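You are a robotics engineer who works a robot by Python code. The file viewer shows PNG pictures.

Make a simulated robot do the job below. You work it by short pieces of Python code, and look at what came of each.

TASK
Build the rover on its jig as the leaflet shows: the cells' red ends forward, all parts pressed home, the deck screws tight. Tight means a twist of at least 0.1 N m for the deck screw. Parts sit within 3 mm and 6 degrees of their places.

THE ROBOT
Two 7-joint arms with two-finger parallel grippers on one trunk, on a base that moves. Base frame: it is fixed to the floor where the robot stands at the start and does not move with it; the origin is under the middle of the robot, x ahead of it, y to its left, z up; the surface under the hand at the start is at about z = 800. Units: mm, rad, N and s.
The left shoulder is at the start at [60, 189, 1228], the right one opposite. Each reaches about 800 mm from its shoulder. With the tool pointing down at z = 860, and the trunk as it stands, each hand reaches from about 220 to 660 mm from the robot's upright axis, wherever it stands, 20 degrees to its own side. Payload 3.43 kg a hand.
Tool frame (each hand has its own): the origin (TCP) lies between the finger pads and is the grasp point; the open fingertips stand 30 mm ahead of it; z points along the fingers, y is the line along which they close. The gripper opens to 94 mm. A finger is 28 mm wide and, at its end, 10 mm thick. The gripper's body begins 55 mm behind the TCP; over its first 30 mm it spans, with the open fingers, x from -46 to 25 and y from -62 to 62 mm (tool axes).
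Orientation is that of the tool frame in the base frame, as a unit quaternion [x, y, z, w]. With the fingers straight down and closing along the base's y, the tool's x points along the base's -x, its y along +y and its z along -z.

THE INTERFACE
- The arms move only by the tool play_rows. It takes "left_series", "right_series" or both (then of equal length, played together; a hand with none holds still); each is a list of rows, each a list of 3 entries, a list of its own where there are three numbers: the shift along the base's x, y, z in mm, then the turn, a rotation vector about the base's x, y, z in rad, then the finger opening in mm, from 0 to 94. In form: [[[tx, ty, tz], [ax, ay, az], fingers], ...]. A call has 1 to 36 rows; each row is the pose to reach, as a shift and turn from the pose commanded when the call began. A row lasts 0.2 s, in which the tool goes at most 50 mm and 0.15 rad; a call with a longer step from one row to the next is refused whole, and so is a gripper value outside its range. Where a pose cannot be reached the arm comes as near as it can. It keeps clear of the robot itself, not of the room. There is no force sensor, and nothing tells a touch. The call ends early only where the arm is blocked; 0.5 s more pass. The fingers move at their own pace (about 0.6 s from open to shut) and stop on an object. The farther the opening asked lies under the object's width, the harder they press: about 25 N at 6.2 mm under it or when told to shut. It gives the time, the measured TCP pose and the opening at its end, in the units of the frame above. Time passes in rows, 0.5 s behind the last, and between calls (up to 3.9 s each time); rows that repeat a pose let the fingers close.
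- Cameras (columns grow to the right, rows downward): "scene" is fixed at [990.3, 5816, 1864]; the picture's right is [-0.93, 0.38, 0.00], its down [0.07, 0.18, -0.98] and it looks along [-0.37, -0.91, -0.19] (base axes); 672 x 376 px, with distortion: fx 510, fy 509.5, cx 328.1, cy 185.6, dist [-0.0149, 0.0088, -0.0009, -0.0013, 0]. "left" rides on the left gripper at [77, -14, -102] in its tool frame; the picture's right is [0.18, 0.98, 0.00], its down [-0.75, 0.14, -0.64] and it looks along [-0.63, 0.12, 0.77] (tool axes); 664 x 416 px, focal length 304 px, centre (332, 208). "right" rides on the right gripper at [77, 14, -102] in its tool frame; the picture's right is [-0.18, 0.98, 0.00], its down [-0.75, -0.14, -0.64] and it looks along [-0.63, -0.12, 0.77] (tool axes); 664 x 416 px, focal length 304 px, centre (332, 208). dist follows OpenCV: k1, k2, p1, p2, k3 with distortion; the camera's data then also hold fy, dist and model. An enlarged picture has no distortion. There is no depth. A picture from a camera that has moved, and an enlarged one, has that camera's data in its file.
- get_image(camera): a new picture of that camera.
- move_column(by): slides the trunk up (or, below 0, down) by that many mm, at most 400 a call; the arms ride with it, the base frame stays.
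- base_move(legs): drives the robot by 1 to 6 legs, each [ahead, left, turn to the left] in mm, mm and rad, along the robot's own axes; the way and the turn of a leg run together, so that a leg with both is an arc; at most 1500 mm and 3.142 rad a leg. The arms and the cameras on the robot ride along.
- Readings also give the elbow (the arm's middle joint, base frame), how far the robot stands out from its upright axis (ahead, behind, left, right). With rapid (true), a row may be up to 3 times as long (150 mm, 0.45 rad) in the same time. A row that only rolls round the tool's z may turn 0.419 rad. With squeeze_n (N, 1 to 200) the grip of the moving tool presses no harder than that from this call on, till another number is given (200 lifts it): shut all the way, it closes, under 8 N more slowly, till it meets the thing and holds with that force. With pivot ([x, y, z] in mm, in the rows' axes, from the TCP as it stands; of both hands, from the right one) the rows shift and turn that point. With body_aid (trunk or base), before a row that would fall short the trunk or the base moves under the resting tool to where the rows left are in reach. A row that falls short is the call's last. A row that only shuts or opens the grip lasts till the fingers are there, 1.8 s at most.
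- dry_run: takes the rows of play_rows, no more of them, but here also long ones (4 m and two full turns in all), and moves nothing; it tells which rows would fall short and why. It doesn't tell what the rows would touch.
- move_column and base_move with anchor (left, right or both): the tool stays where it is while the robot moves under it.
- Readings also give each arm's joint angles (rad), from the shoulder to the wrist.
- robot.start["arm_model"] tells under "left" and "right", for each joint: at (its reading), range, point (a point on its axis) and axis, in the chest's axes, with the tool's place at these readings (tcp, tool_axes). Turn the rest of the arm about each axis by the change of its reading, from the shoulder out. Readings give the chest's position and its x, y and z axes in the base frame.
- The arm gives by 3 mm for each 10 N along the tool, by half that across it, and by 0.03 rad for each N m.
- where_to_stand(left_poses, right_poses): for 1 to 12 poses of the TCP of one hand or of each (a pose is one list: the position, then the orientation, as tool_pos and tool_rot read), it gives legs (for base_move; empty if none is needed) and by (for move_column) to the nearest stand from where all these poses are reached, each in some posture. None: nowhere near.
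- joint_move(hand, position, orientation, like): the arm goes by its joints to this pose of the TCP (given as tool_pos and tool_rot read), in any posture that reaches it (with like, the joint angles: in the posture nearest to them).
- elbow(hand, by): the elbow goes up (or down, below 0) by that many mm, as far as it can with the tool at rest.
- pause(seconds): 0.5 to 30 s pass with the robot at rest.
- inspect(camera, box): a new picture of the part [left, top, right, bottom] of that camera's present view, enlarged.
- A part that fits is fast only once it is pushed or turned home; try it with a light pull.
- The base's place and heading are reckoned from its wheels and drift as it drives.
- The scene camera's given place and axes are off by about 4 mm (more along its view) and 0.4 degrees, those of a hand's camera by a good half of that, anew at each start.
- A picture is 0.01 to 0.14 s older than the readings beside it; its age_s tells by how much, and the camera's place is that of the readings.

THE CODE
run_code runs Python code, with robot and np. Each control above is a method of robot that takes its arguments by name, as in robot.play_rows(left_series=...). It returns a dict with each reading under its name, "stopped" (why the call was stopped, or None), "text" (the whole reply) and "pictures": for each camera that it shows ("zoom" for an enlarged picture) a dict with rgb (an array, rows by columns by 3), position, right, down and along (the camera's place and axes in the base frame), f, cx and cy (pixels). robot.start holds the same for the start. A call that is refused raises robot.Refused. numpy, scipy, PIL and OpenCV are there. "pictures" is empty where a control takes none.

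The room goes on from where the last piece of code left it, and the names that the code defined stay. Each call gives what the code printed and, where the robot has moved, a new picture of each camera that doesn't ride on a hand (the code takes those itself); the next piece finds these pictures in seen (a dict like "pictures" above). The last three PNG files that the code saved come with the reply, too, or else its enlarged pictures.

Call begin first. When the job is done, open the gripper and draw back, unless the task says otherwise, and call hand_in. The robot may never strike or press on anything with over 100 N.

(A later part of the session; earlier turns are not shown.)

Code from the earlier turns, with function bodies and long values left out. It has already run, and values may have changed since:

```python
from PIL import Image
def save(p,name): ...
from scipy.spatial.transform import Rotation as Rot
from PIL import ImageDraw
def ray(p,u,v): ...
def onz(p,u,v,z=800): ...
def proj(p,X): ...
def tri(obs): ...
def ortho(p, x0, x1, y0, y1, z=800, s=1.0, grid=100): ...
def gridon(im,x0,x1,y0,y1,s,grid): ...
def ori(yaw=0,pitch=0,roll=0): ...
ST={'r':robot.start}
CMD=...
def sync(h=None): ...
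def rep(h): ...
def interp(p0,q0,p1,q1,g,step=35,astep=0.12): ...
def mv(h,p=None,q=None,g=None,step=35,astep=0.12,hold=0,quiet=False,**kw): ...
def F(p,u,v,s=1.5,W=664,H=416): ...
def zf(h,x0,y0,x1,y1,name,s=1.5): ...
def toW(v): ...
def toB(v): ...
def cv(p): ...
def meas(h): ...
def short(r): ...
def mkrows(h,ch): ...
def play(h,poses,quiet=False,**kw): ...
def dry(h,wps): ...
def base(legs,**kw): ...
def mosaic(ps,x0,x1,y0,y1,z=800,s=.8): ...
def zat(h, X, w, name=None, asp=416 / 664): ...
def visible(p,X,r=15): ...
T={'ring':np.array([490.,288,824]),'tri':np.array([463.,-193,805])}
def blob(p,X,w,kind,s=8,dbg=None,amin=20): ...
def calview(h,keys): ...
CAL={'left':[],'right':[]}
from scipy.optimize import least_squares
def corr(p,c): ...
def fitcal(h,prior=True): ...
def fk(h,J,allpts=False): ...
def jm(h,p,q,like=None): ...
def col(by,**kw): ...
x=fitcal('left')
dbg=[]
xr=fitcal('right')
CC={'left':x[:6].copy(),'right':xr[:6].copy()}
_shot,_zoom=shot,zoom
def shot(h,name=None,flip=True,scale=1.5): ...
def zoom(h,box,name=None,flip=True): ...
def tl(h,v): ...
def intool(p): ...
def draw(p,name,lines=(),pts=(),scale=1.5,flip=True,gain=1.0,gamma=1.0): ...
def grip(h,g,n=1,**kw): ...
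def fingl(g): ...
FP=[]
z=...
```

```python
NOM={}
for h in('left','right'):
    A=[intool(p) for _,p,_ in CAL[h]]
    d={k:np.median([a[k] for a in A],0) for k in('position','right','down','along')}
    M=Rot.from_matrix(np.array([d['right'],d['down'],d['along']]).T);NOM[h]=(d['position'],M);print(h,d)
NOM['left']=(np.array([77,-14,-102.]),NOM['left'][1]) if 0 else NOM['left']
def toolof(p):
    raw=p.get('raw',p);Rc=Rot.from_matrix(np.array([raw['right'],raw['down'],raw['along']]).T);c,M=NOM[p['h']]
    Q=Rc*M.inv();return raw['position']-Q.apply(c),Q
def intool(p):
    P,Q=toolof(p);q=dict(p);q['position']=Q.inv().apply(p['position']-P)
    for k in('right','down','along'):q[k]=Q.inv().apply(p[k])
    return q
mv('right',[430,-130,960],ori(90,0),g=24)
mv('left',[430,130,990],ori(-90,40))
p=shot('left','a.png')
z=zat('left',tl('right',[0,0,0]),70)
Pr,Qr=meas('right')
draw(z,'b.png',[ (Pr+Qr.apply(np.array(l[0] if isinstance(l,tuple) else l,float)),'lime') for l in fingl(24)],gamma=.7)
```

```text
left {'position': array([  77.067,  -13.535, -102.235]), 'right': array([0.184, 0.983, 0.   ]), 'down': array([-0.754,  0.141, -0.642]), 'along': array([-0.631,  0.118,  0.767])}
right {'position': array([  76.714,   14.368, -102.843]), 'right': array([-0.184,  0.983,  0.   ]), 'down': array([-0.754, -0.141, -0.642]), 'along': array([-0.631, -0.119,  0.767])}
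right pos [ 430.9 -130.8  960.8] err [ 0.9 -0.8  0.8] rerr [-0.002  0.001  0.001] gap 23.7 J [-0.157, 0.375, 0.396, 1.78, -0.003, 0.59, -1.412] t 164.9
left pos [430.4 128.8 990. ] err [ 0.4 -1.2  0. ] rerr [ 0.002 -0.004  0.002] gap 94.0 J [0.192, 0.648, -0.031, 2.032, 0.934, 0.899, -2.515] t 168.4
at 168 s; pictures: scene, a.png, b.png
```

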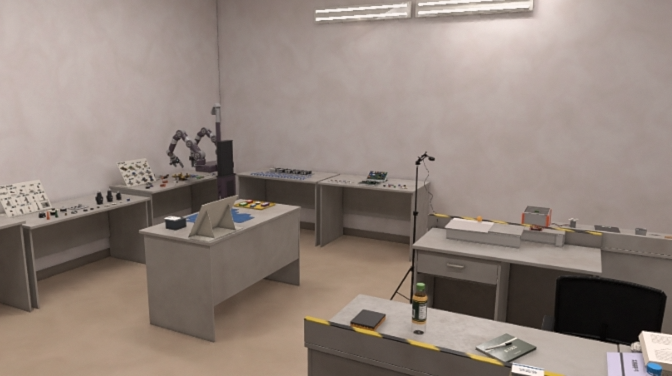

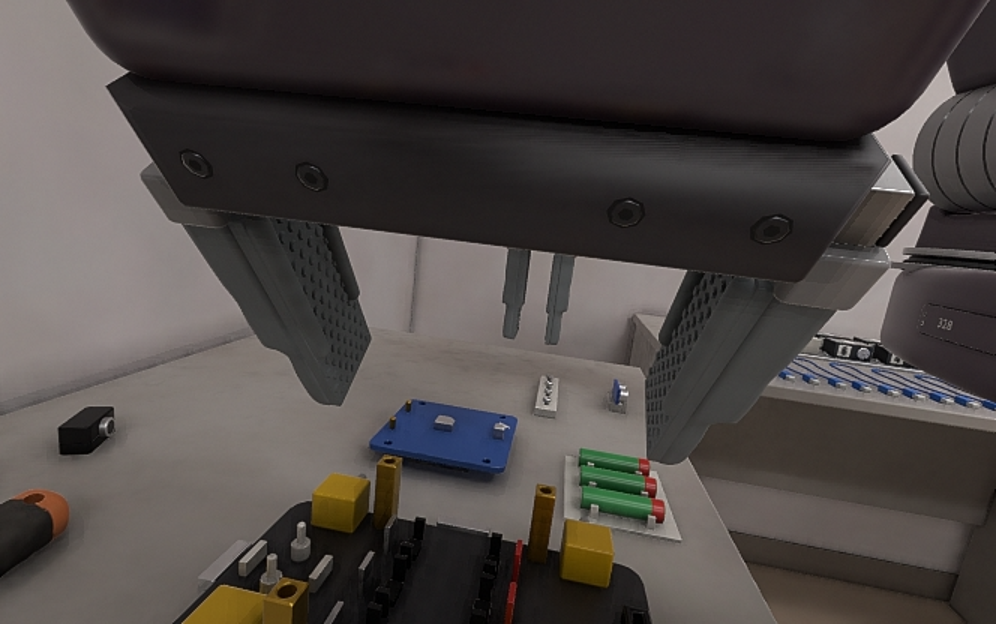

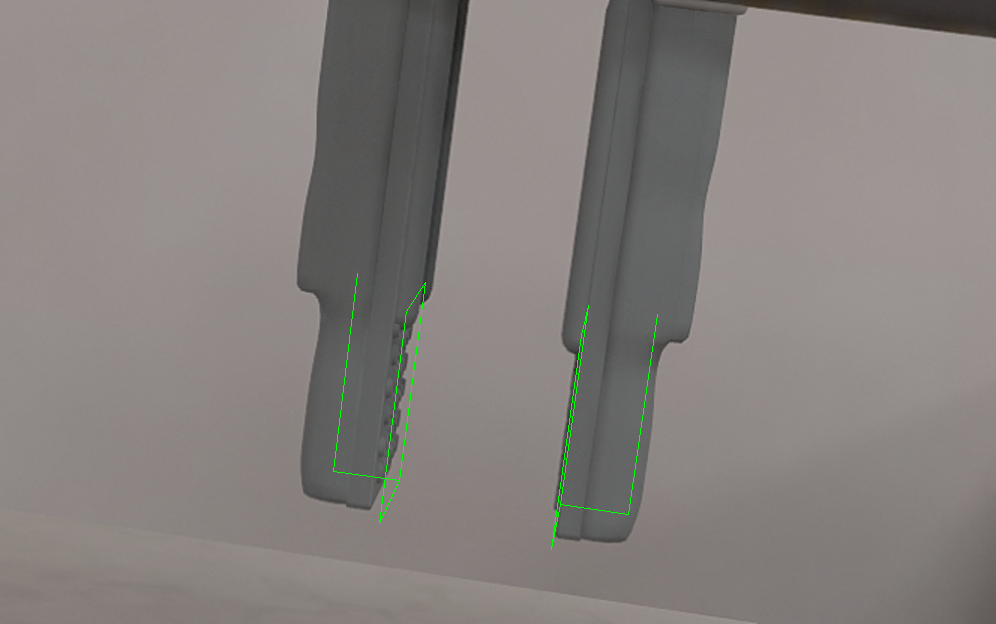

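```python
V={}
def view(k,h,X,w,name=None,gamma=.7,**kw):
    z=zat(h,X,w);V[k]=z
    if name: draw(z,name,gamma=gamma,**kw)
    return z
def P_(k,u,v,s=1.5): return (V[k],664-u/s,416-v/s)
mv('right',[400,-250,960],ori(0,0),g=24,quiet=True)
mv('left',[450,110,960],ori(-90,5))
view('s1','left',[520,66,845],75,'a.png');view('s2','left',[445,66,845],75,'b.png');view('s3','left',[385,66,845],75,'c.png')
```

```text
left pos [451.1 110.1 960.3] err [1.1 0.1 0.3] rerr [-0.     0.001  0.002] gap 94.0 J [-0.155, 0.667, -0.079, 1.969, 0.161, 0.572, -1.548] t 173.3
at 173 s; pictures: scene, a.png, b.png, c.png
```

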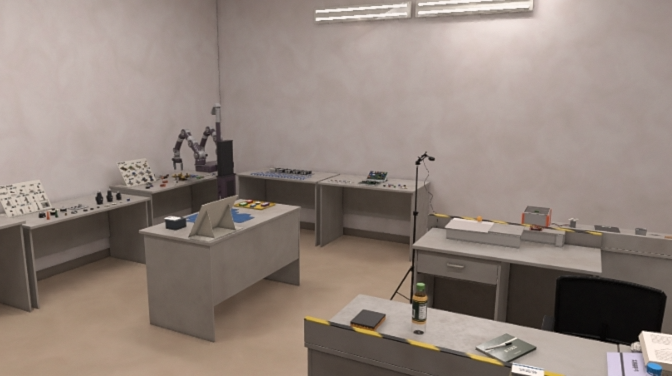

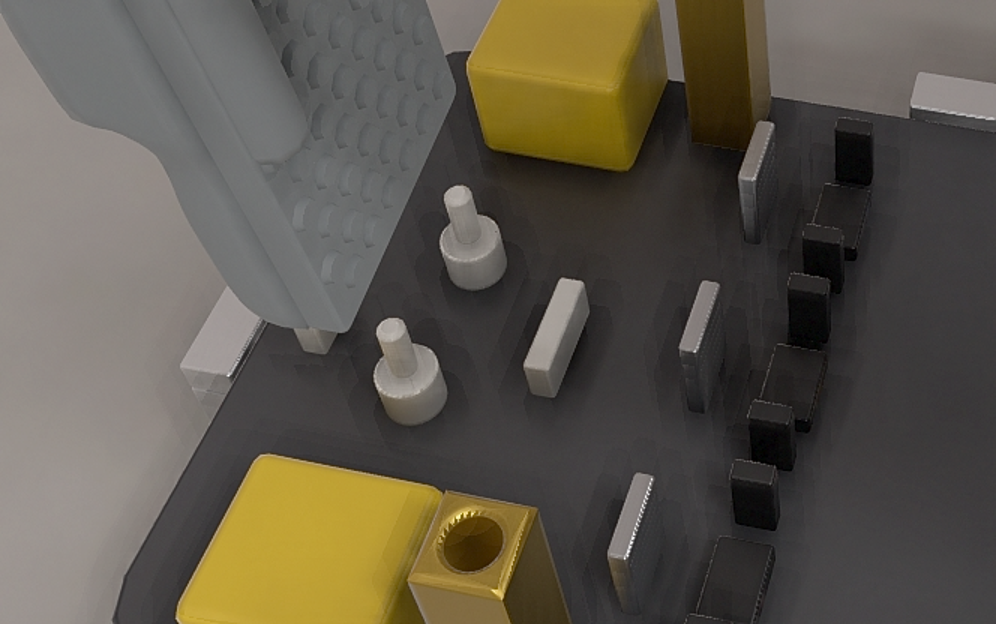

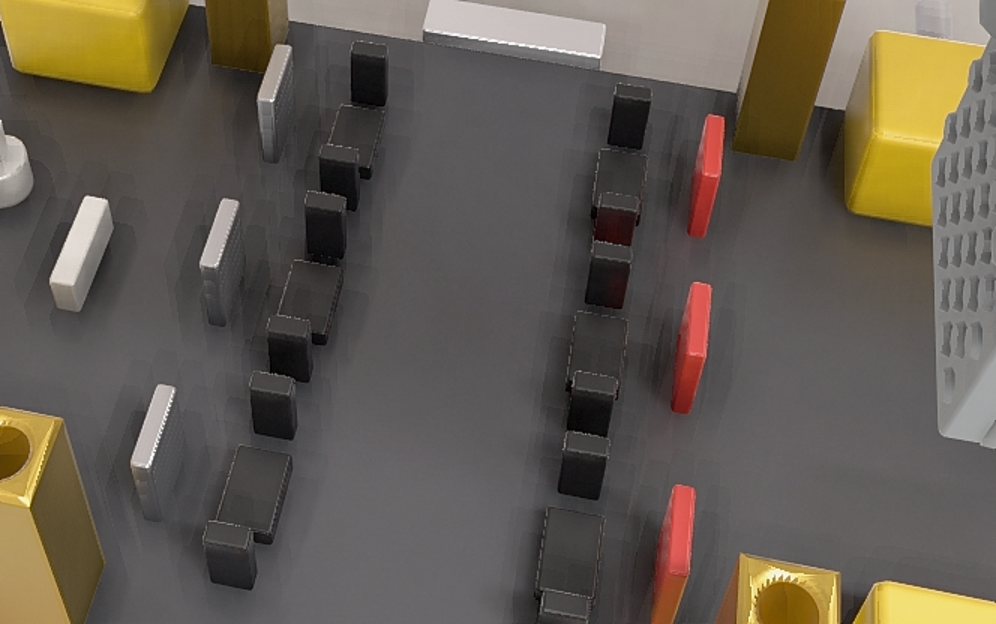

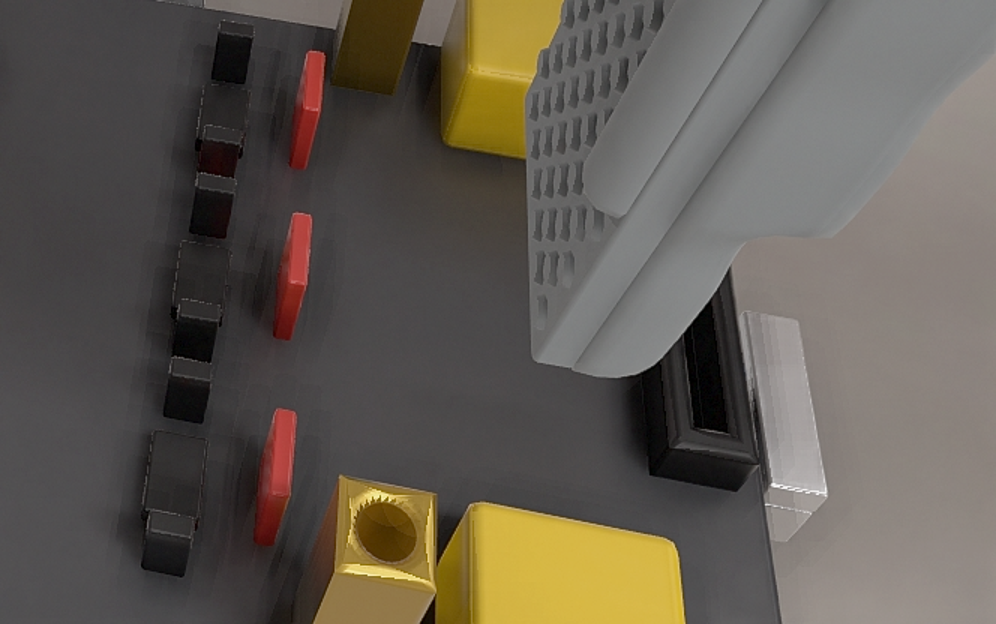

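```python
mv('left',[430,70,965],ori(0,0))
view('f1','left',[510,66,850],70,'a.png');view('f2','left',[415,66,850],75,'b.png')
mv('left',[350,70,940],ori(0,0))
view('f3','left',[385,66,845],85,'c.png')
```

```text
left pos [431.   69.7 965. ] err [ 1.  -0.3  0. ] rerr [0.002 0.001 0.002] gap 94.0 J [-0.312, 0.623, -0.044, 1.972, -0.003, 0.588, 0.316] t 176.5
left pos [351.7  68.8 939.3] err [ 1.7 -1.2 -0.7] rerr [ 0.003 -0.001 -0.001] gap 94.0 J [-0.387, 0.496, 0.072, 2.234, -0.005, 0.337, 0.391] t 177.7
at 178 s; pictures: scene, a.png, b.png, c.png
```

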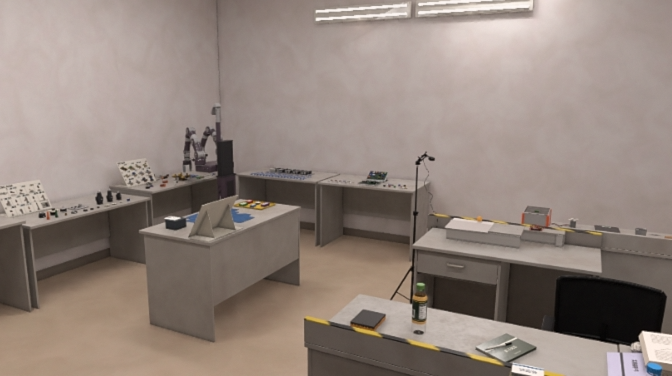

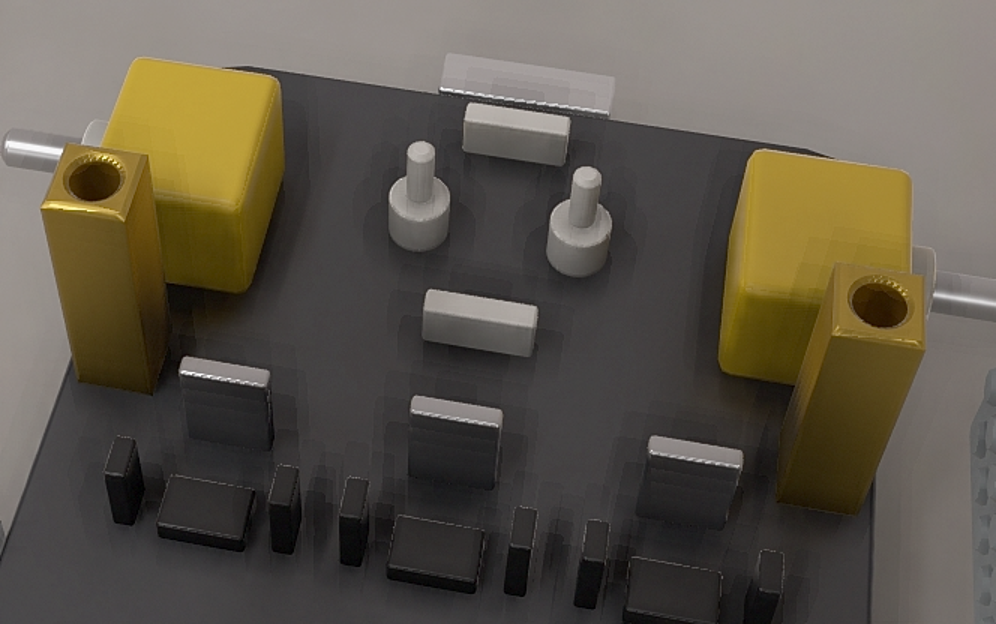

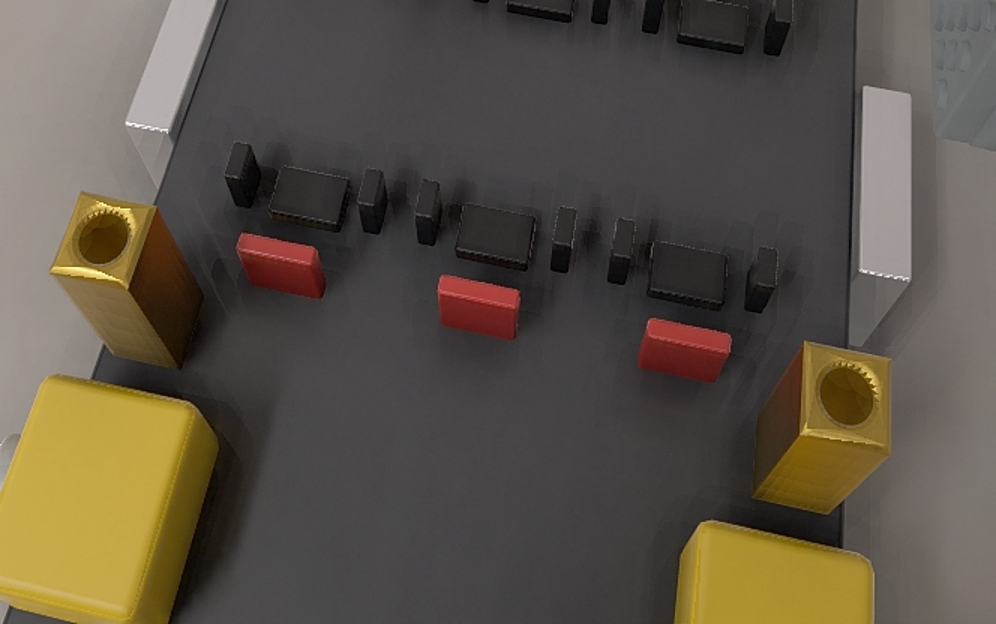

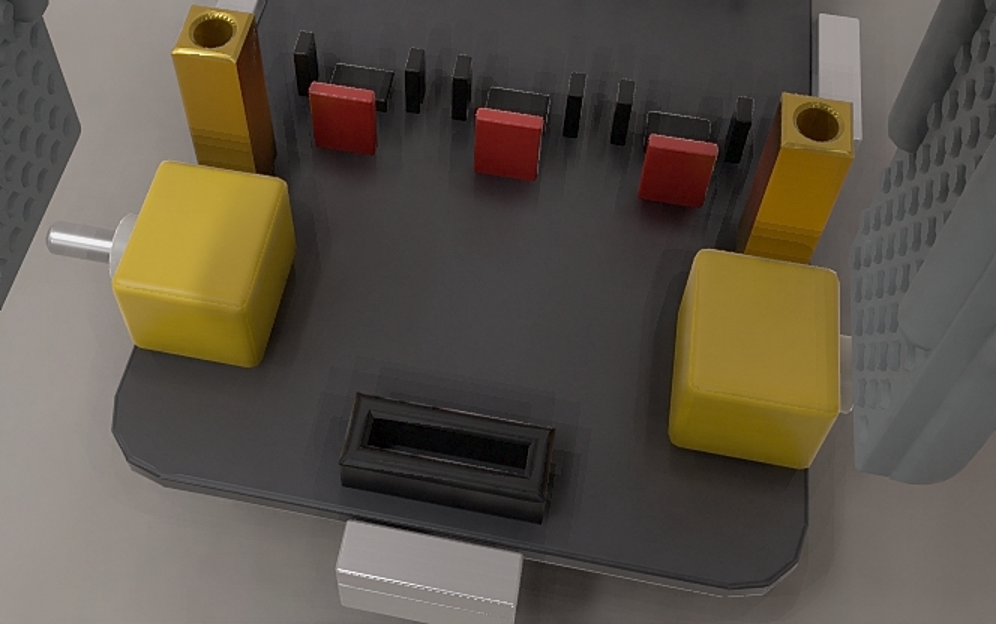

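```python
def TR(name,*obs):
    X,e=tri([P_(*o) for o in obs]);print(name,X.round(1),e);return X
TR('post R+',('s1',471,542),('f1',95,177));TR('post F+',('s3',386,529),('f2',104,237),('f3',213,30));TR('post F-',('f2',847,395),('f3',818,122))
TR('pin+',('s1',391,328),('f1',421,150));TR('pin-',('s1',458,194),('f1',586,175))
TR('red0',('s2',699,318),('f2',480,284),('f3',509,114));TR('red+',('s2',682,530),('f2',279,244),('f3',342,88));TR('red-',('s2',712,146),('f2',688,330),('f3',681,141))
TR('grey0',('s2',220,233),('f1',456,406));TR('grey+',('s2',153,428),('f1',225,369));TR('grey-',('s2',275,73),('f1',695,447))
TR('padF',('s2',598,350),('f2',497,232));TR('padR',('s2',310,295),('f1',437,546))
TR('red0 base corner',('s2',690,413),('f2',440,327),('f3',475,174))
TR('clip F0+ top',('s2',594,378),('f2',430,193));TR('clip F0- top',('s2',612,248),('f2',566,222))
TR('white bar top',('s1',557,324),('f1',481,300))
TR('slot corner',('s3',758,458),('f3',340,463))
print(onz(*P_('f1',880,299),873))
```

```text
post R+ [497.2 117.8 882.9] [0.52, 0.52]
post F+ [407.4 118.4 882.4] [0.35, 0.48, 0.15]
post F- [407.4  20.2 881. ] [0.02, 0.02]
pin+ [527.5  80.7 861.1] [0.44, 0.44]
pin- [527.1  57.  861.4] [0.4, 0.4]
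red0 [417.2  69.6 859.2] [0.77, 1.0, 0.27]
red+ [417.4 100.4 859. ] [0.87, 0.91, 0.08]
red- [417.   38.9 858.9] [0.55, 0.73, 0.2]
grey0 [486.8  69.3 859.6] [0.72, 0.72]
grey+ [487.2 100.1 858.8] [0.71, 0.71]
grey- [486.5  38.5 859.6] [0.67, 0.67]
padF [430.   69.4 845.7] [0.57, 0.57]
padR [473.7  69.1 846.5] [0.54, 0.54]
red0 base corner [415.3  75.1 841.9] [0.22, 0.54, 0.38]
clip F0+ top [430.4  80.  856.3] [0.57, 0.57]
clip F0- top [430.   58.6 856.4] [0.48, 0.48]
white bar top [509.3  69.2 851.4] [1.09, 1.09]
slot corner [351.9  85.3 851. ] [0.19, 0.19]
[504.826  18.031 873.   ]
at 178 s; pictures: none, as the robot has not moved
```

```python
CX,CY,CZ=452.2,69.3,842.0
mv('left',[380,330,960],ori(0,0),quiet=True)
mv('right',[330,-133,920],ori(0,0),g=94)
view('c1','right',[340,-133,815],75,'a.png')
mv('right',[340,-150,920],ori(90,0))
view('c2','right',[340,-133,815],75,'b.png')
```

```text
right pos [ 331.6 -132.1  919.7] err [ 1.6  0.9 -0.3] rerr [-0.003  0.003  0.004] gap 94.0 J [-0.204, 0.206, 0.581, 2.079, -0.01, 0.278, 0.211] t 181.3
right pos [ 341.1 -150.1  920.9] err [ 1.1 -0.1  0.9] rerr [-0.002  0.001  0.006] gap 94.0 J [-0.134, 0.215, 0.581, 2.059, -0.003, 0.284, -1.438] t 184.4
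at 184 s; pictures: scene, a.png, b.png
```

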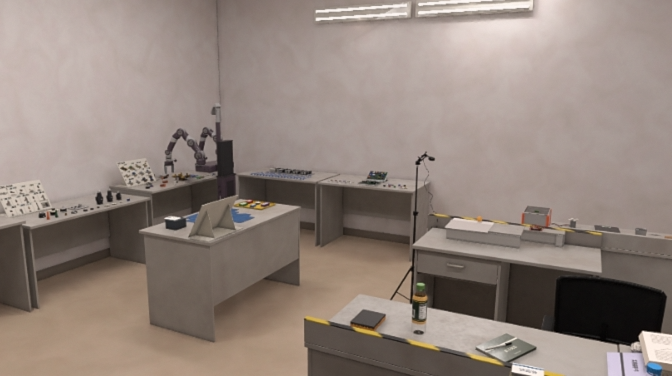

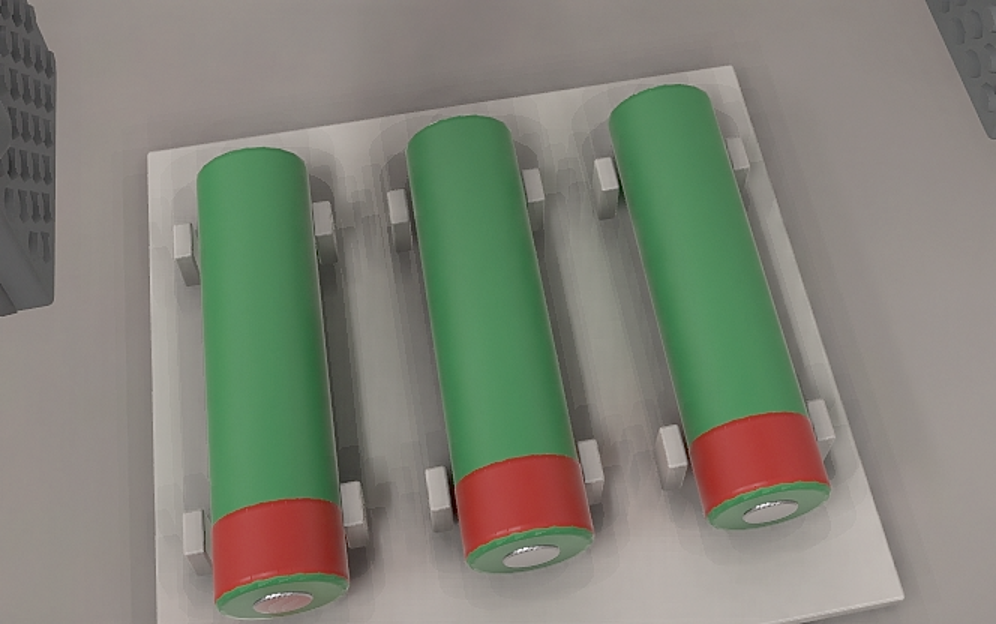

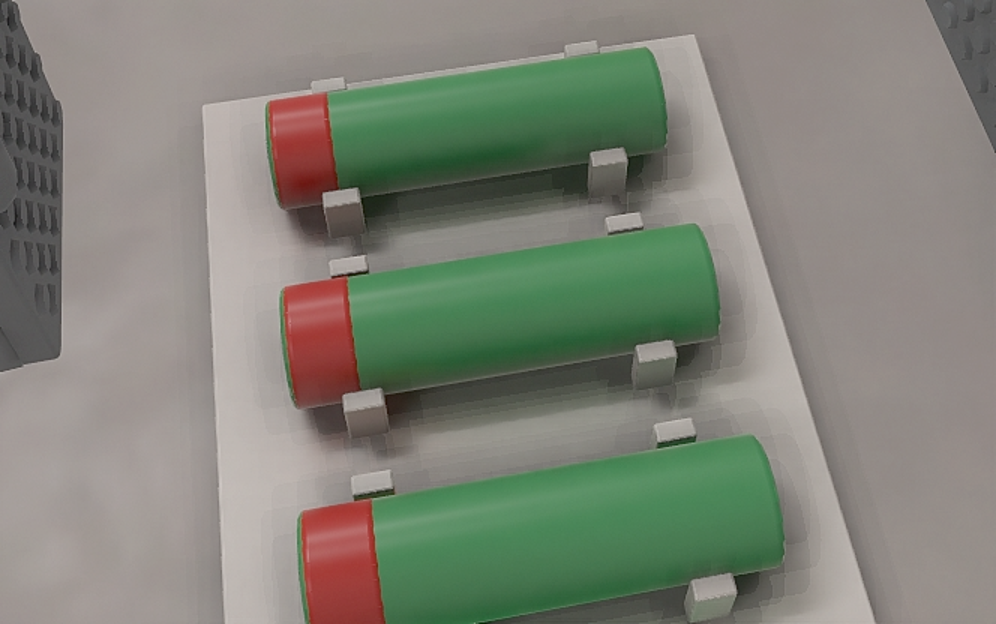

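```python
def circ(c,ax,r,n=48):
    ax=np.array(ax,float);ax/=np.linalg.norm(ax);a=np.cross(ax,[0,0,1.]) if abs(ax[2])<.9 else np.cross(ax,[1.,0,0]);a/=np.linalg.norm(a);b=np.cross(ax,a)
    t=np.linspace(0,2*np.pi,n+1);return np.array(c,float)+r*(np.outer(np.cos(t),a)+np.outer(np.sin(t),b))
def cyl(p,c0,c1,r):
    c0=np.array(c0,float);c1=np.array(c1,float);ax=c1-c0;ax/=np.linalg.norm(ax);L=[circ(c0,ax,r),circ(c1,ax,r)]
    w=p['position']-c0;w-=ax*(w@ax);d=np.linalg.norm(w)
    if d>r:
        w/=d;s=np.cross(ax,w);ca=r/d;sa=np.sqrt(1-ca*ca)
        for k in(1,-1):o=r*(ca*w+k*sa*s);L.append(np.array([c0+o,c1+o]))
    return L
def boxl(c,size,R=None):
    c=np.array(c,float);h=np.array(size,float)/2;R=R or Rot.identity();L=[]
    sq=np.array([[1,1],[1,-1],[-1,-1],[-1,1],[1,1]])
    for k in(1,-1):L.append(c+R.apply(np.c_[sq,np.full(5,k)]*h))
    for s in sq[:4]:L.append(c+R.apply(np.array([[s[0],s[1],1],[s[0],s[1],-1]])*h))
    return L
TR('tray corner',('c1',149,153),('c2',694,36));TR('postR',('c1',322,215),('c2',608,154));TR('postF',('c1',352,500),('c2',341,193))
TR('postR2',('c1',398,204),('c2',624,221));TR('postR3',('c1',532,184),('c2',655,347));TR('postF3',('c1',588,457),('c2',364,396))
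for u,v in((283,602),(531,556),(770,511)):print(onz(*P_('c1',u,v),812))
CELL=[np.array([340.,-131+d,812]) for d in(34,0,-34)]
for k,n in(('c1','a.png'),('c2','b.png')):
    draw(V[k],n,sum([cyl(V[k],c-[32.5,0,0],c+[32.5,0,0],9.1) for c in CELL],[]),gamma=.7)
```

```text
tray corner [385.3 -79.9 801.2] [0.46, 0.46]
postR [ 362.2 -108.5  813.1] [0.5, 0.5]
postF [ 318.2 -108.1  813. ] [0.7, 0.7]
postR2 [ 362.2 -120.7  812.6] [0.46, 0.46]
postR3 [ 361.8 -142.4  813. ] [0.64, 0.64]
postF3 [ 318.2 -142.   812.5] [0.62, 0.62]
[306.385 -97.788 812.   ]
[ 306.144 -131.771  812.   ]
[ 305.989 -165.855  812.   ]
at 184 s; pictures: a.png, b.png
```

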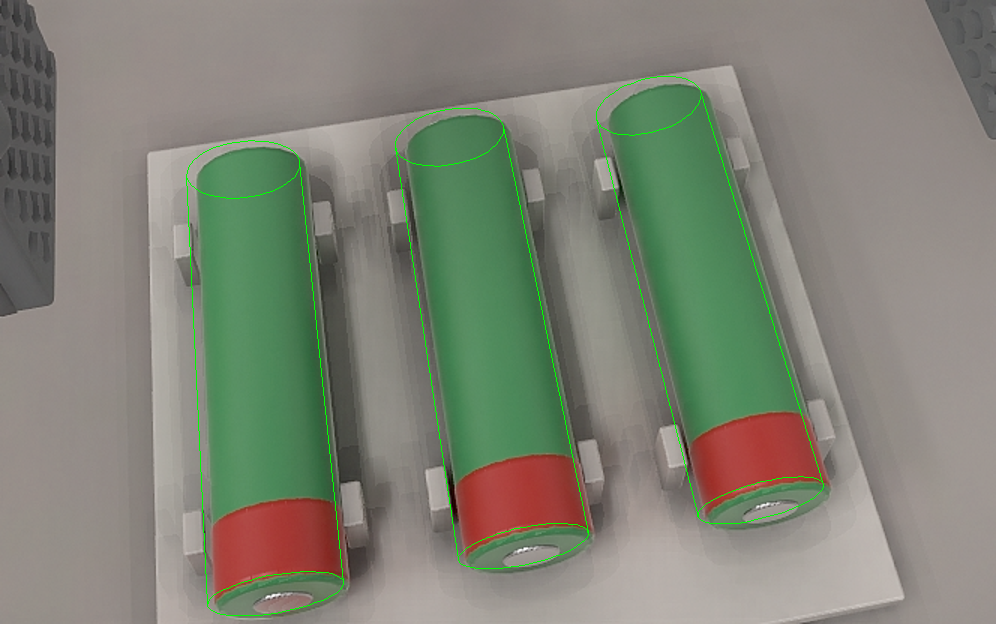

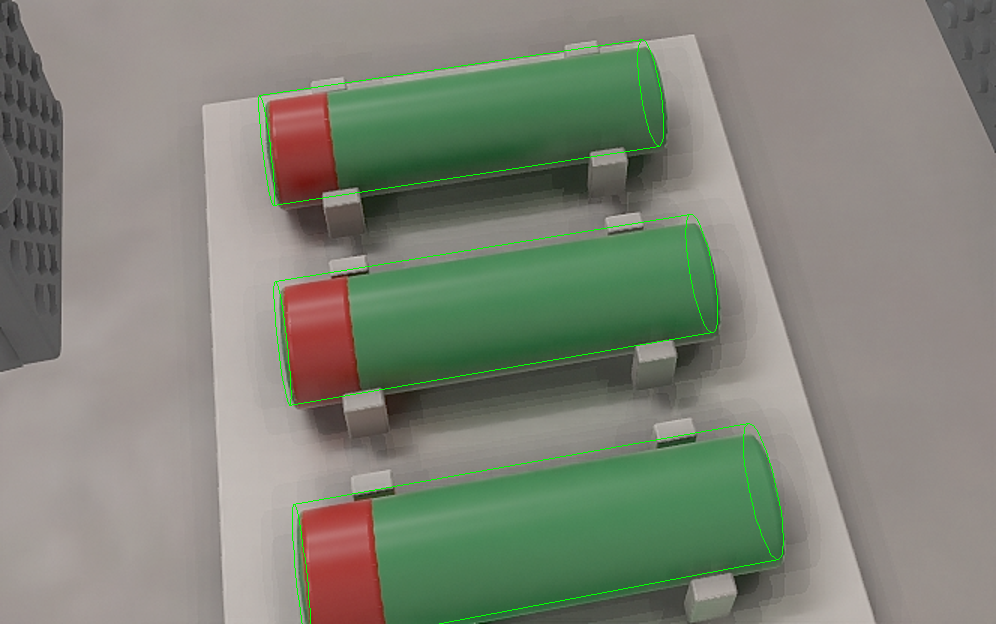

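```python
CELL=[np.array([340.3,-131.5+d,810.5]) for d in(34,0,-34)]
def fine(h,p,q=None,g=None,n=3,tol=.7,step=25,axes=(1,1,1),quiet=False,gain=.8,**kw):
    p=np.array(p,float);q=q if q is not None else CMD[h][1];ax=np.array(axes,float)
    if not mv(h,p,q,g,step=step,hold=1,quiet=True,**kw):return False
    for i in range(n):
        P,Q=meas(h);e=(p-P)*ax;er=(q*Q.inv()).as_rotvec()
        if np.abs(e).max()<tol and np.abs(er).max()<.006:break
        if not mv(h,CMD[h][0]+gain*e,Rot.from_rotvec(er*(np.abs(er)>.004)*.7)*CMD[h][1],hold=1,quiet=True):return False
    P,Q=meas(h)
    if not quiet:print(h,'at',P.round(1),'e',(P-p).round(1),'re',(Q*q.inv()).as_rotvec().round(3),'off',(CMD[h][0]-p).round(1),'it',i,'gap',ST['r'][h+'_finger_gap'],'J',ST['r'][h+'_joint angles'])
    return True
def rel(h,d,g=None,step=10,hold=1,**kw): return mv(h,CMD[h][0]+np.array(d,float),None,g,step=step,hold=hold,**kw)
def wl(p,L,col='cyan'):
    P,Q=toolof(p);return [(P+Q.apply(np.array(l[0] if isinstance(l,tuple) else l,float)),col) for l in L]
mv('right',[340,-97,900],ori(0,0),g=25,quiet=True)
fine('right',CELL[0]+[0,0,46],ori(0,0))
z=view('t','right',CELL[0]+[0,0,10],55)
draw(z,'a.png',cyl(z,CELL[0]-[32.5,0,0],CELL[0]+[32.5,0,0],9)+wl(z,fingl(z['gap'])),gamma=.7);print(toolof(z)[0])
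```

```text
right at [340.8 -97.7 856.5] e [ 0.5 -0.2  0. ] re [ 0.001 -0.002 -0.   ] off [ 0.5 -0.6  0.1] it 2 gap 24.6 J [-0.309, 0.408, 0.665, 1.92, 0.012, 0.141, 0.297]
[341.661 -97.105 857.357]
at 190 s; pictures: scene, a.png
```

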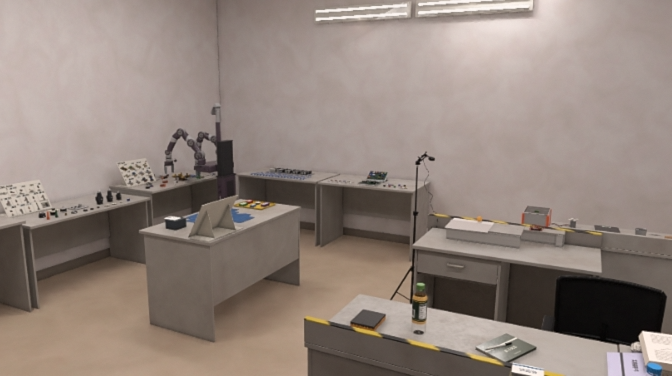

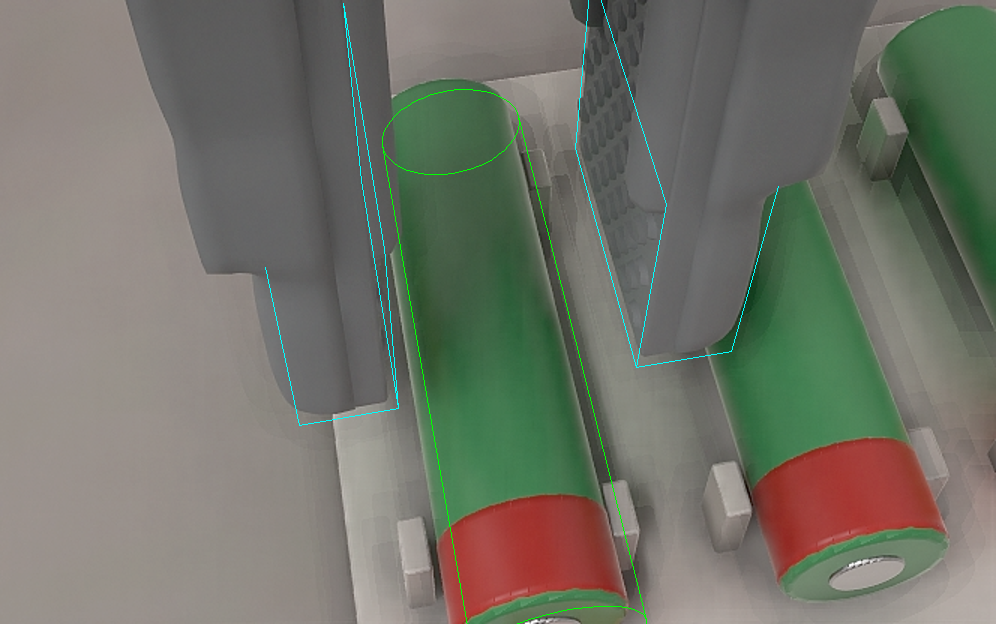

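```python
mv('right',[340,-250,930],ori(0,0),g=0,hold=3)
view('g0','right',tl('right',[10,0,15]),32,'a.png')
grip('right',80);robot.pause(seconds=.5)
view('g1','right',tl('right',[10,-47,15]),32,'b.png');view('g2','right',tl('right',[10,47,15]),32,'c.png')
print([V[k]['gap'] for k in('g0','g1','g2')])
```

```text
right pos [ 337.9 -250.   930.4] err [-2.1  0.   0.4] rerr [-0.001  0.002  0.002] gap 0.0 J [0.22, 0.19, 0.576, 2.053, 0.002, 0.323, -0.222] t 191.2
right pos [ 337.9 -250.6  930. ] err [-2.1 -0.6  0. ] rerr [-0.002  0.004  0.002] gap 79.9 J [0.22, 0.192, 0.576, 2.051, -0.003, 0.325, -0.218] t 192.0
[0.0, 79.9, 79.9]
at 193 s; pictures: scene, a.png, b.png, c.png
```

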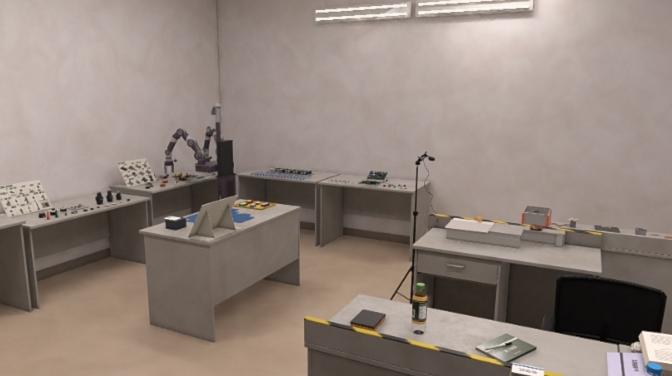

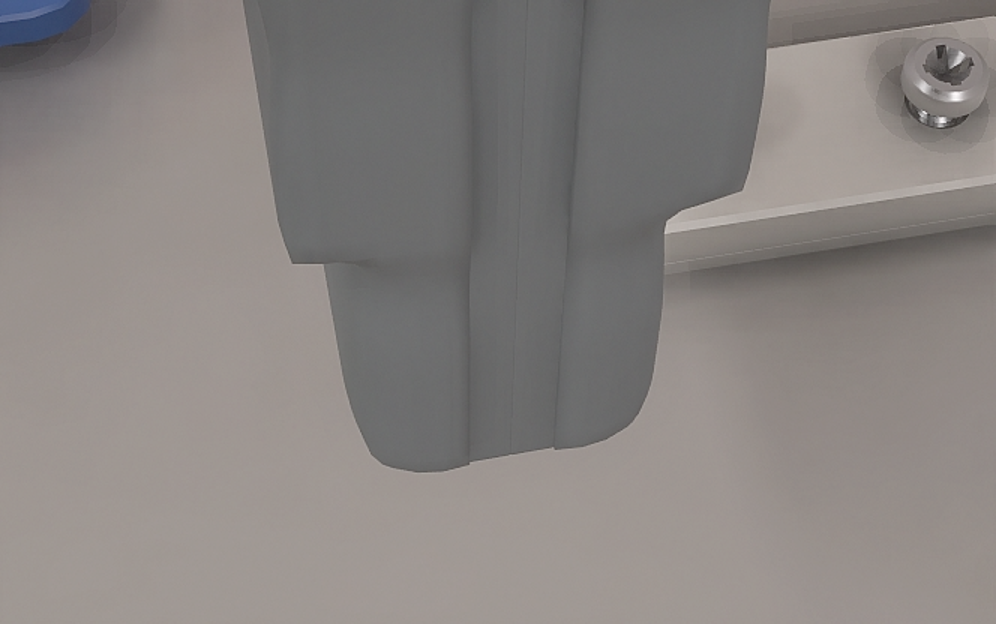

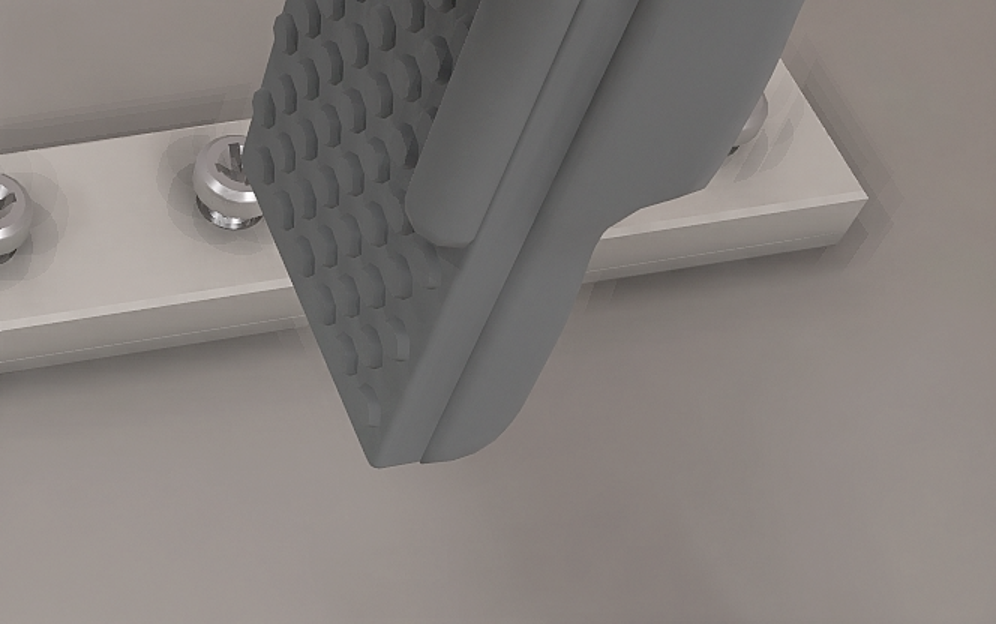

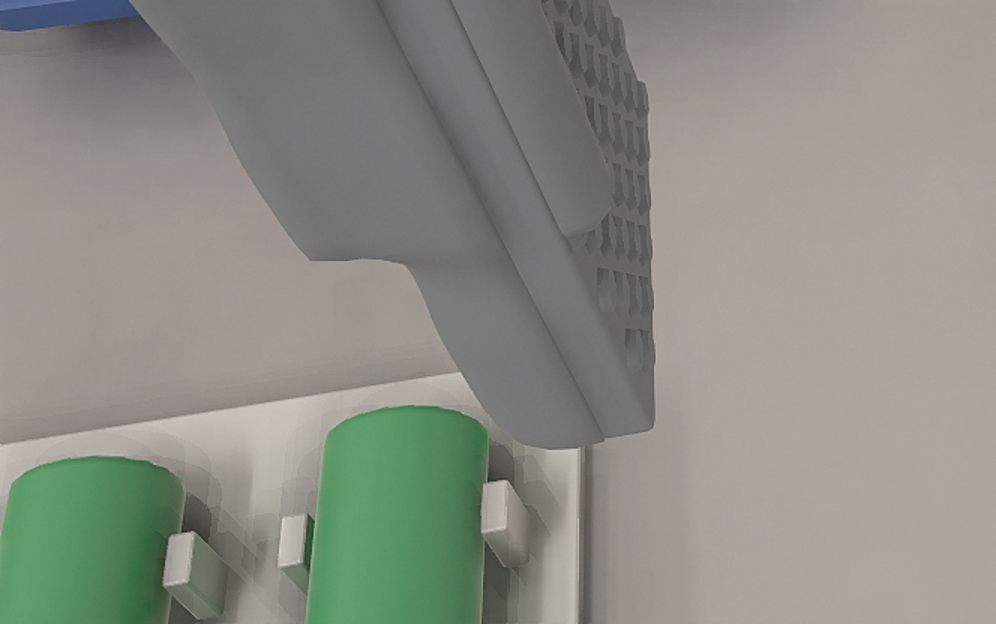

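```python
grip('left',0,3)
view('h0','left',tl('left',[10,0,15]),32,'a.png')
grip('left',80,3)
view('h1','left',tl('left',[10,-47,15]),32,'b.png');view('h2','left',tl('left',[10,47,15]),32,'c.png')
print([V[k]['gap'] for k in('h0','h1','h2')])
```

```text
left pos [379.8 330.9 960.9] err [-0.2  0.9  0.9] rerr [-0.002  0.004 -0.   ] gap 0.0 J [0.419, 0.511, 0.052, 2.089, -0.002, 0.492, -0.421] t 194.1
left pos [379.8 330.9 961.2] err [-0.2  0.9  1.2] rerr [-0.002  0.005 -0.   ] gap 80.1 J [0.419, 0.511, 0.051, 2.087, -0.003, 0.497, -0.419] t 195.3
[0.0, 80.1, 80.1]
at 195 s; pictures: scene, a.png, b.png, c.png
```

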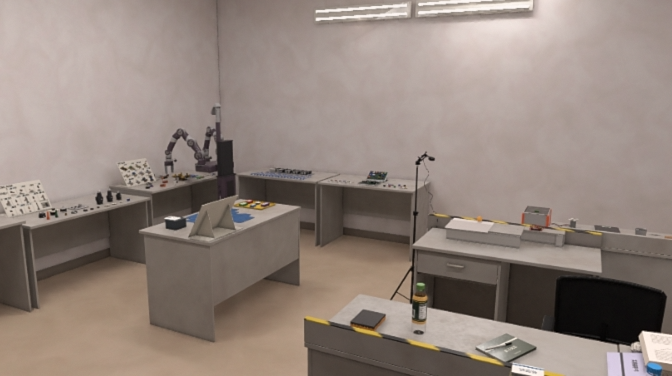

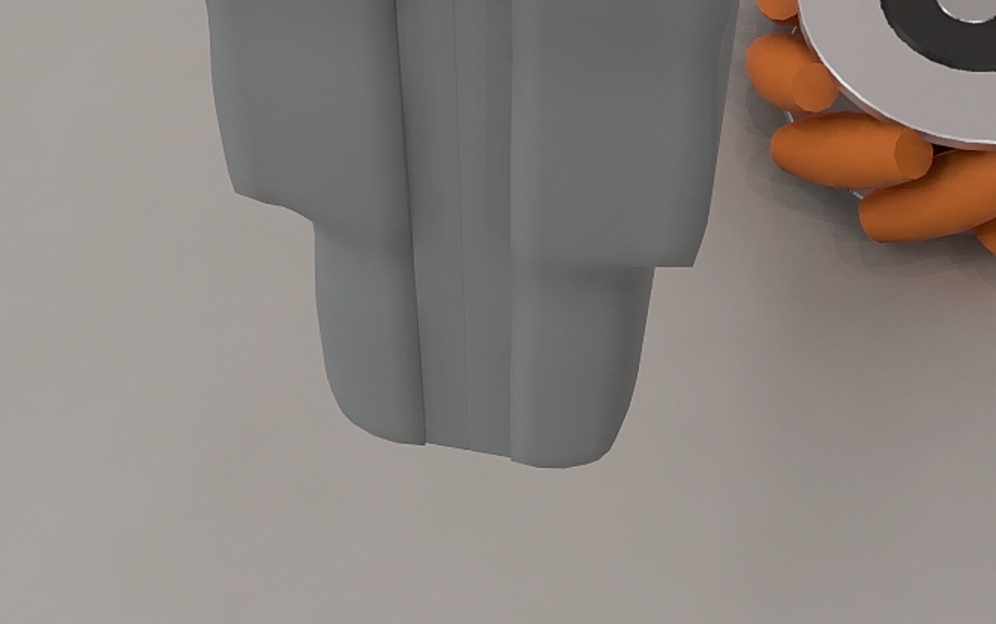

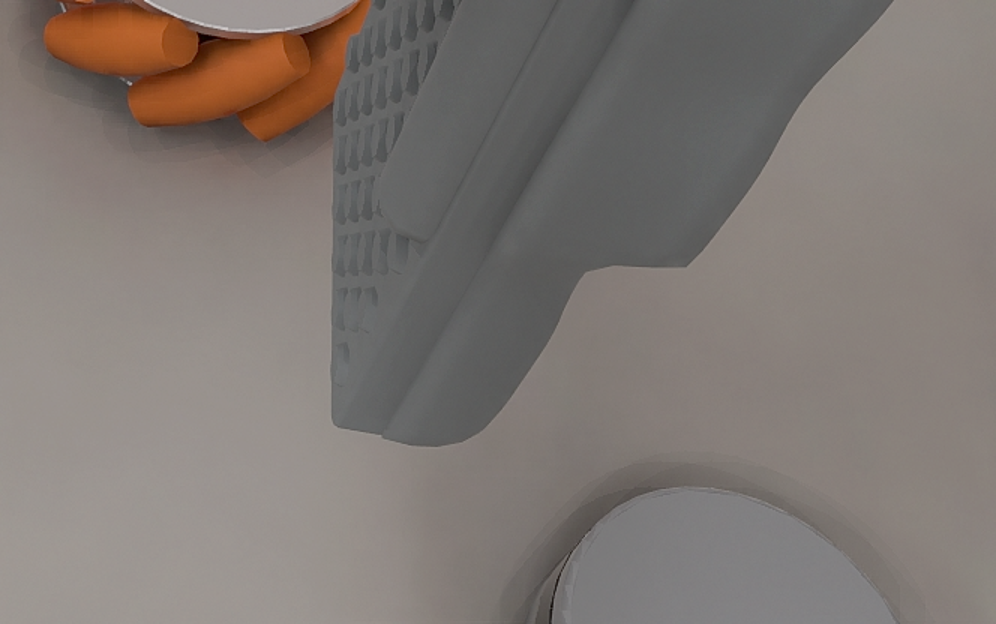

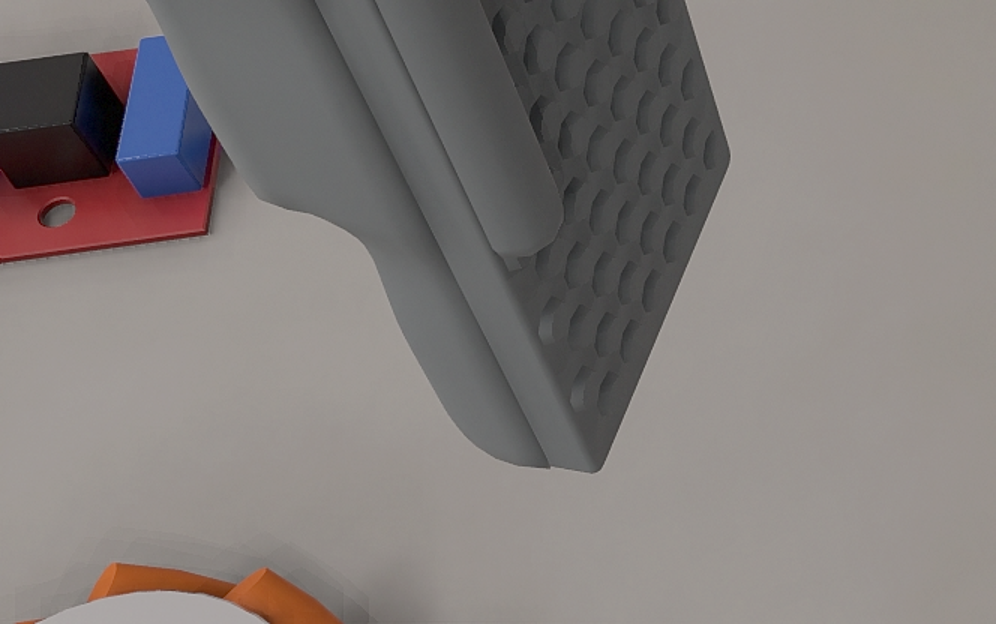

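```python
NOM['left']=(np.array([76.9,-14.0,-102.4]),NOM['left'][1]);NOM['right']=(np.array([76.9,14.0,-102.4]),NOM['right'][1])
FO=[('g0',0,1,292,263),('g0',0,-1,743,190),('g1',0,-1,705,188),('g2',0,1,310,260),('g0',1,1,469,464),('g0',1,-1,555,449),('g1',1,-1,420,463),('g2',1,1,605,440),
    ('h0',0,1,235,192),('h0',0,-1,693,266),('h1',0,-1,687,266),('h2',0,1,258,198),('h0',1,1,425,444),('h0',1,-1,512,460),('h1',1,-1,382,438),('h2',1,1,550,468)]
def nomcam(p):
    c,M=NOM[p['h']];q={k:p[k] for k in('f','cx','cy')};q['position']=c;q['right'],q['down'],q['along']=M.as_matrix().T;return q
def jres(x,show=False):
    C={'left':x[:6],'right':x[6:12]};Tt={'ring':x[12:15],'tri':x[15:18]};Ff=[x[18:21],x[21:24]];r1=[];r2=[]
    for h in C:
        for k,p,uv in CAL[h]:
            q=corr(p,C[h]);d=(Tt[k]-q['position'])@q['along'];r1+=list((proj(q,Tt[k])-uv)*d/p['f'])
    for k,i,s,u,v in FO:
        p=V[k];q=corr(nomcam(p),C[p['h']]);X=Ff[i]*[1,s,1]+[0,s*p['gap']/2,0];d=(X-q['position'])@q['along'];r2+=list((proj(q,X)-[664-u/1.5,416-v/1.5])*d/p['f'])
    if show:print('world rms',np.std(r1),'finger',np.round(r2,2))
    return np.r_[np.array(r1)/.5,np.array(r2)/.12,x[:3]/2,x[3:6]/4,x[6:9]/2,x[9:12]/4]
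s=least_squares(jres,np.r_[CC['left'],CC['right'],496.7,285.2,827,451.8,-188,820.5,12,15,2,13,3,30]);jres(s.x,True)
print(s.x[:12].reshape(2,6));print(s.x[12:].reshape(-1,3));print(np.sqrt(np.diag(np.linalg.inv(s.jac.T@s.jac))).round(2))
```

```text
world rms 0.5094120172836197 finger [ 0.    0.01 -0.03  0.01 -0.03 -0.01 -0.03  0.02  0.07 -0.    0.05  0.   -0.03 -0.04 -0.02  0.    0.    0.03 -0.01 -0.01  0.05 -0.07 -0.01  0.03
 -0.   -0.03  0.    0.02  0.05  0.03  0.05  0.03]
[[-0.076  1.571  2.702 -3.665 -3.653 -1.286]
 [ 1.055 -0.756 -2.8    0.699  0.836  2.598]]
[[ 496.635  285.32   826.855]
 [ 451.761 -188.072  820.905]
 [  15.648   13.086   -3.144]
 [  15.543    2.96    25.385]]
[0.23 0.59 0.67 1.98 1.44 1.05 0.26 0.6  0.67 2.38 1.6  1.1  0.15 0.15 0.64 0.17 0.16 0.87 0.34 0.08 0.77 0.31 0.06 0.77]
at 195 s; pictures: none, as the robot has not moved
```

```python
CC={'left':s.x[:6].copy(),'right':s.x[6:12].copy()}
def tcam(p): return corr(nomcam(p),CC[p['h']])
def onpl(p,u,v,n,d):
    o,r=ray(p,u,v);n=np.array(n,float);return o+r*(d-o@n)/(r@n)
for k,sg,pts in(('g1',-1,[(373,468),(242,160)]),('h2',1,[(598,473),(731,157)])):
    for off in(0,0.5,1.0):
        print(k,off,[onpl(tcam(V[k]),664-u/1.5,416-v/1.5,[0,1,0],sg*(40+off)).round(1) for u,v in pts])
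def recal():
    for k,p in V.items():
        q=dict(p);q.update(p['raw']);V[k]=corr(q,CC[p['h']])
recal()
TR('tray corner',('c1',149,153),('c2',694,36));TR('postR',('c1',322,215),('c2',608,154));TR('postF',('c1',352,500),('c2',341,193))
TR('postR2',('c1',398,204),('c2',624,221));TR('postR3',('c1',532,184),('c2',655,347));TR('postF3',('c1',588,457),('c2',364,396))
TR('post R+',('s1',471,542),('f1',95,177));TR('post F+',('s3',386,529),('f2',104,237),('f3',213,30));TR('post F-',('f2',847,395),('f3',818,122))
TR('pin+',('s1',391,328),('f1',421,150));TR('pin-',('s1',458,194),('f1',586,175))
TR('red0',('s2',699,318),('f2',480,284),('f3',509,114));TR('grey0',('s2',220,233),('f1',456,406))
TR('padF',('s2',598,350),('f2',497,232));TR('padR',('s2',310,295),('f1',437,546))
z=V['t'];draw(z,'a.png',cyl(z,CELL[0]-[32.5,0,0],CELL[0]+[32.5,0,0],9)+wl(z,fingl(z['gap'])),gamma=.7)
```

```text
g1 0 [array([ 14.9, -40. ,  26.2]), array([-11.8, -40. ,  26.2])]
g1 0.5 [array([ 14.3, -40.5,  27.4]), array([-12.6, -40.5,  27.4])]
g1 1.0 [array([ 13.7, -41. ,  28.5]), array([-13.4, -41. ,  28.6])]
h2 0 [array([15. , 40. , 26.2]), array([-11.8,  40. ,  26.2])]
h2 0.5 [array([14.4, 40.5, 27.4]), array([-12.6,  40.5,  27.4])]
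h2 1.0 [array([13.9, 41. , 28.6]), array([-13.4,  41. ,  28.6])]
tray corner [385.6 -80.  801.5] [0.35, 0.35]
postR [ 362.3 -108.6  813.5] [0.48, 0.48]
postF [ 318.3 -108.   813.5] [0.72, 0.72]
postR2 [ 362.3 -120.8  813. ] [0.45, 0.45]
postR3 [ 361.9 -142.5  813.4] [0.65, 0.65]
postF3 [ 318.2 -141.9  812.9] [0.65, 0.65]
post R+ [497.3 117.7 882.5] [0.37, 0.37]
post F+ [407.6 118.5 881.9] [0.21, 0.45, 0.3]
post F- [407.4  20.5 880.4] [0.11, 0.11]
pin+ [527.4  80.6 860.7] [0.37, 0.37]
pin- [526.9  56.9 861. ] [0.35, 0.35]
red0 [417.3  69.7 858.6] [0.65, 0.96, 0.37]
grey0 [486.7  69.3 859.2] [0.64, 0.64]
padF [430.1  69.5 845.4] [0.48, 0.48]
padR [473.7  69.2 846.1] [0.47, 0.47]
at 195 s; pictures: a.png
```

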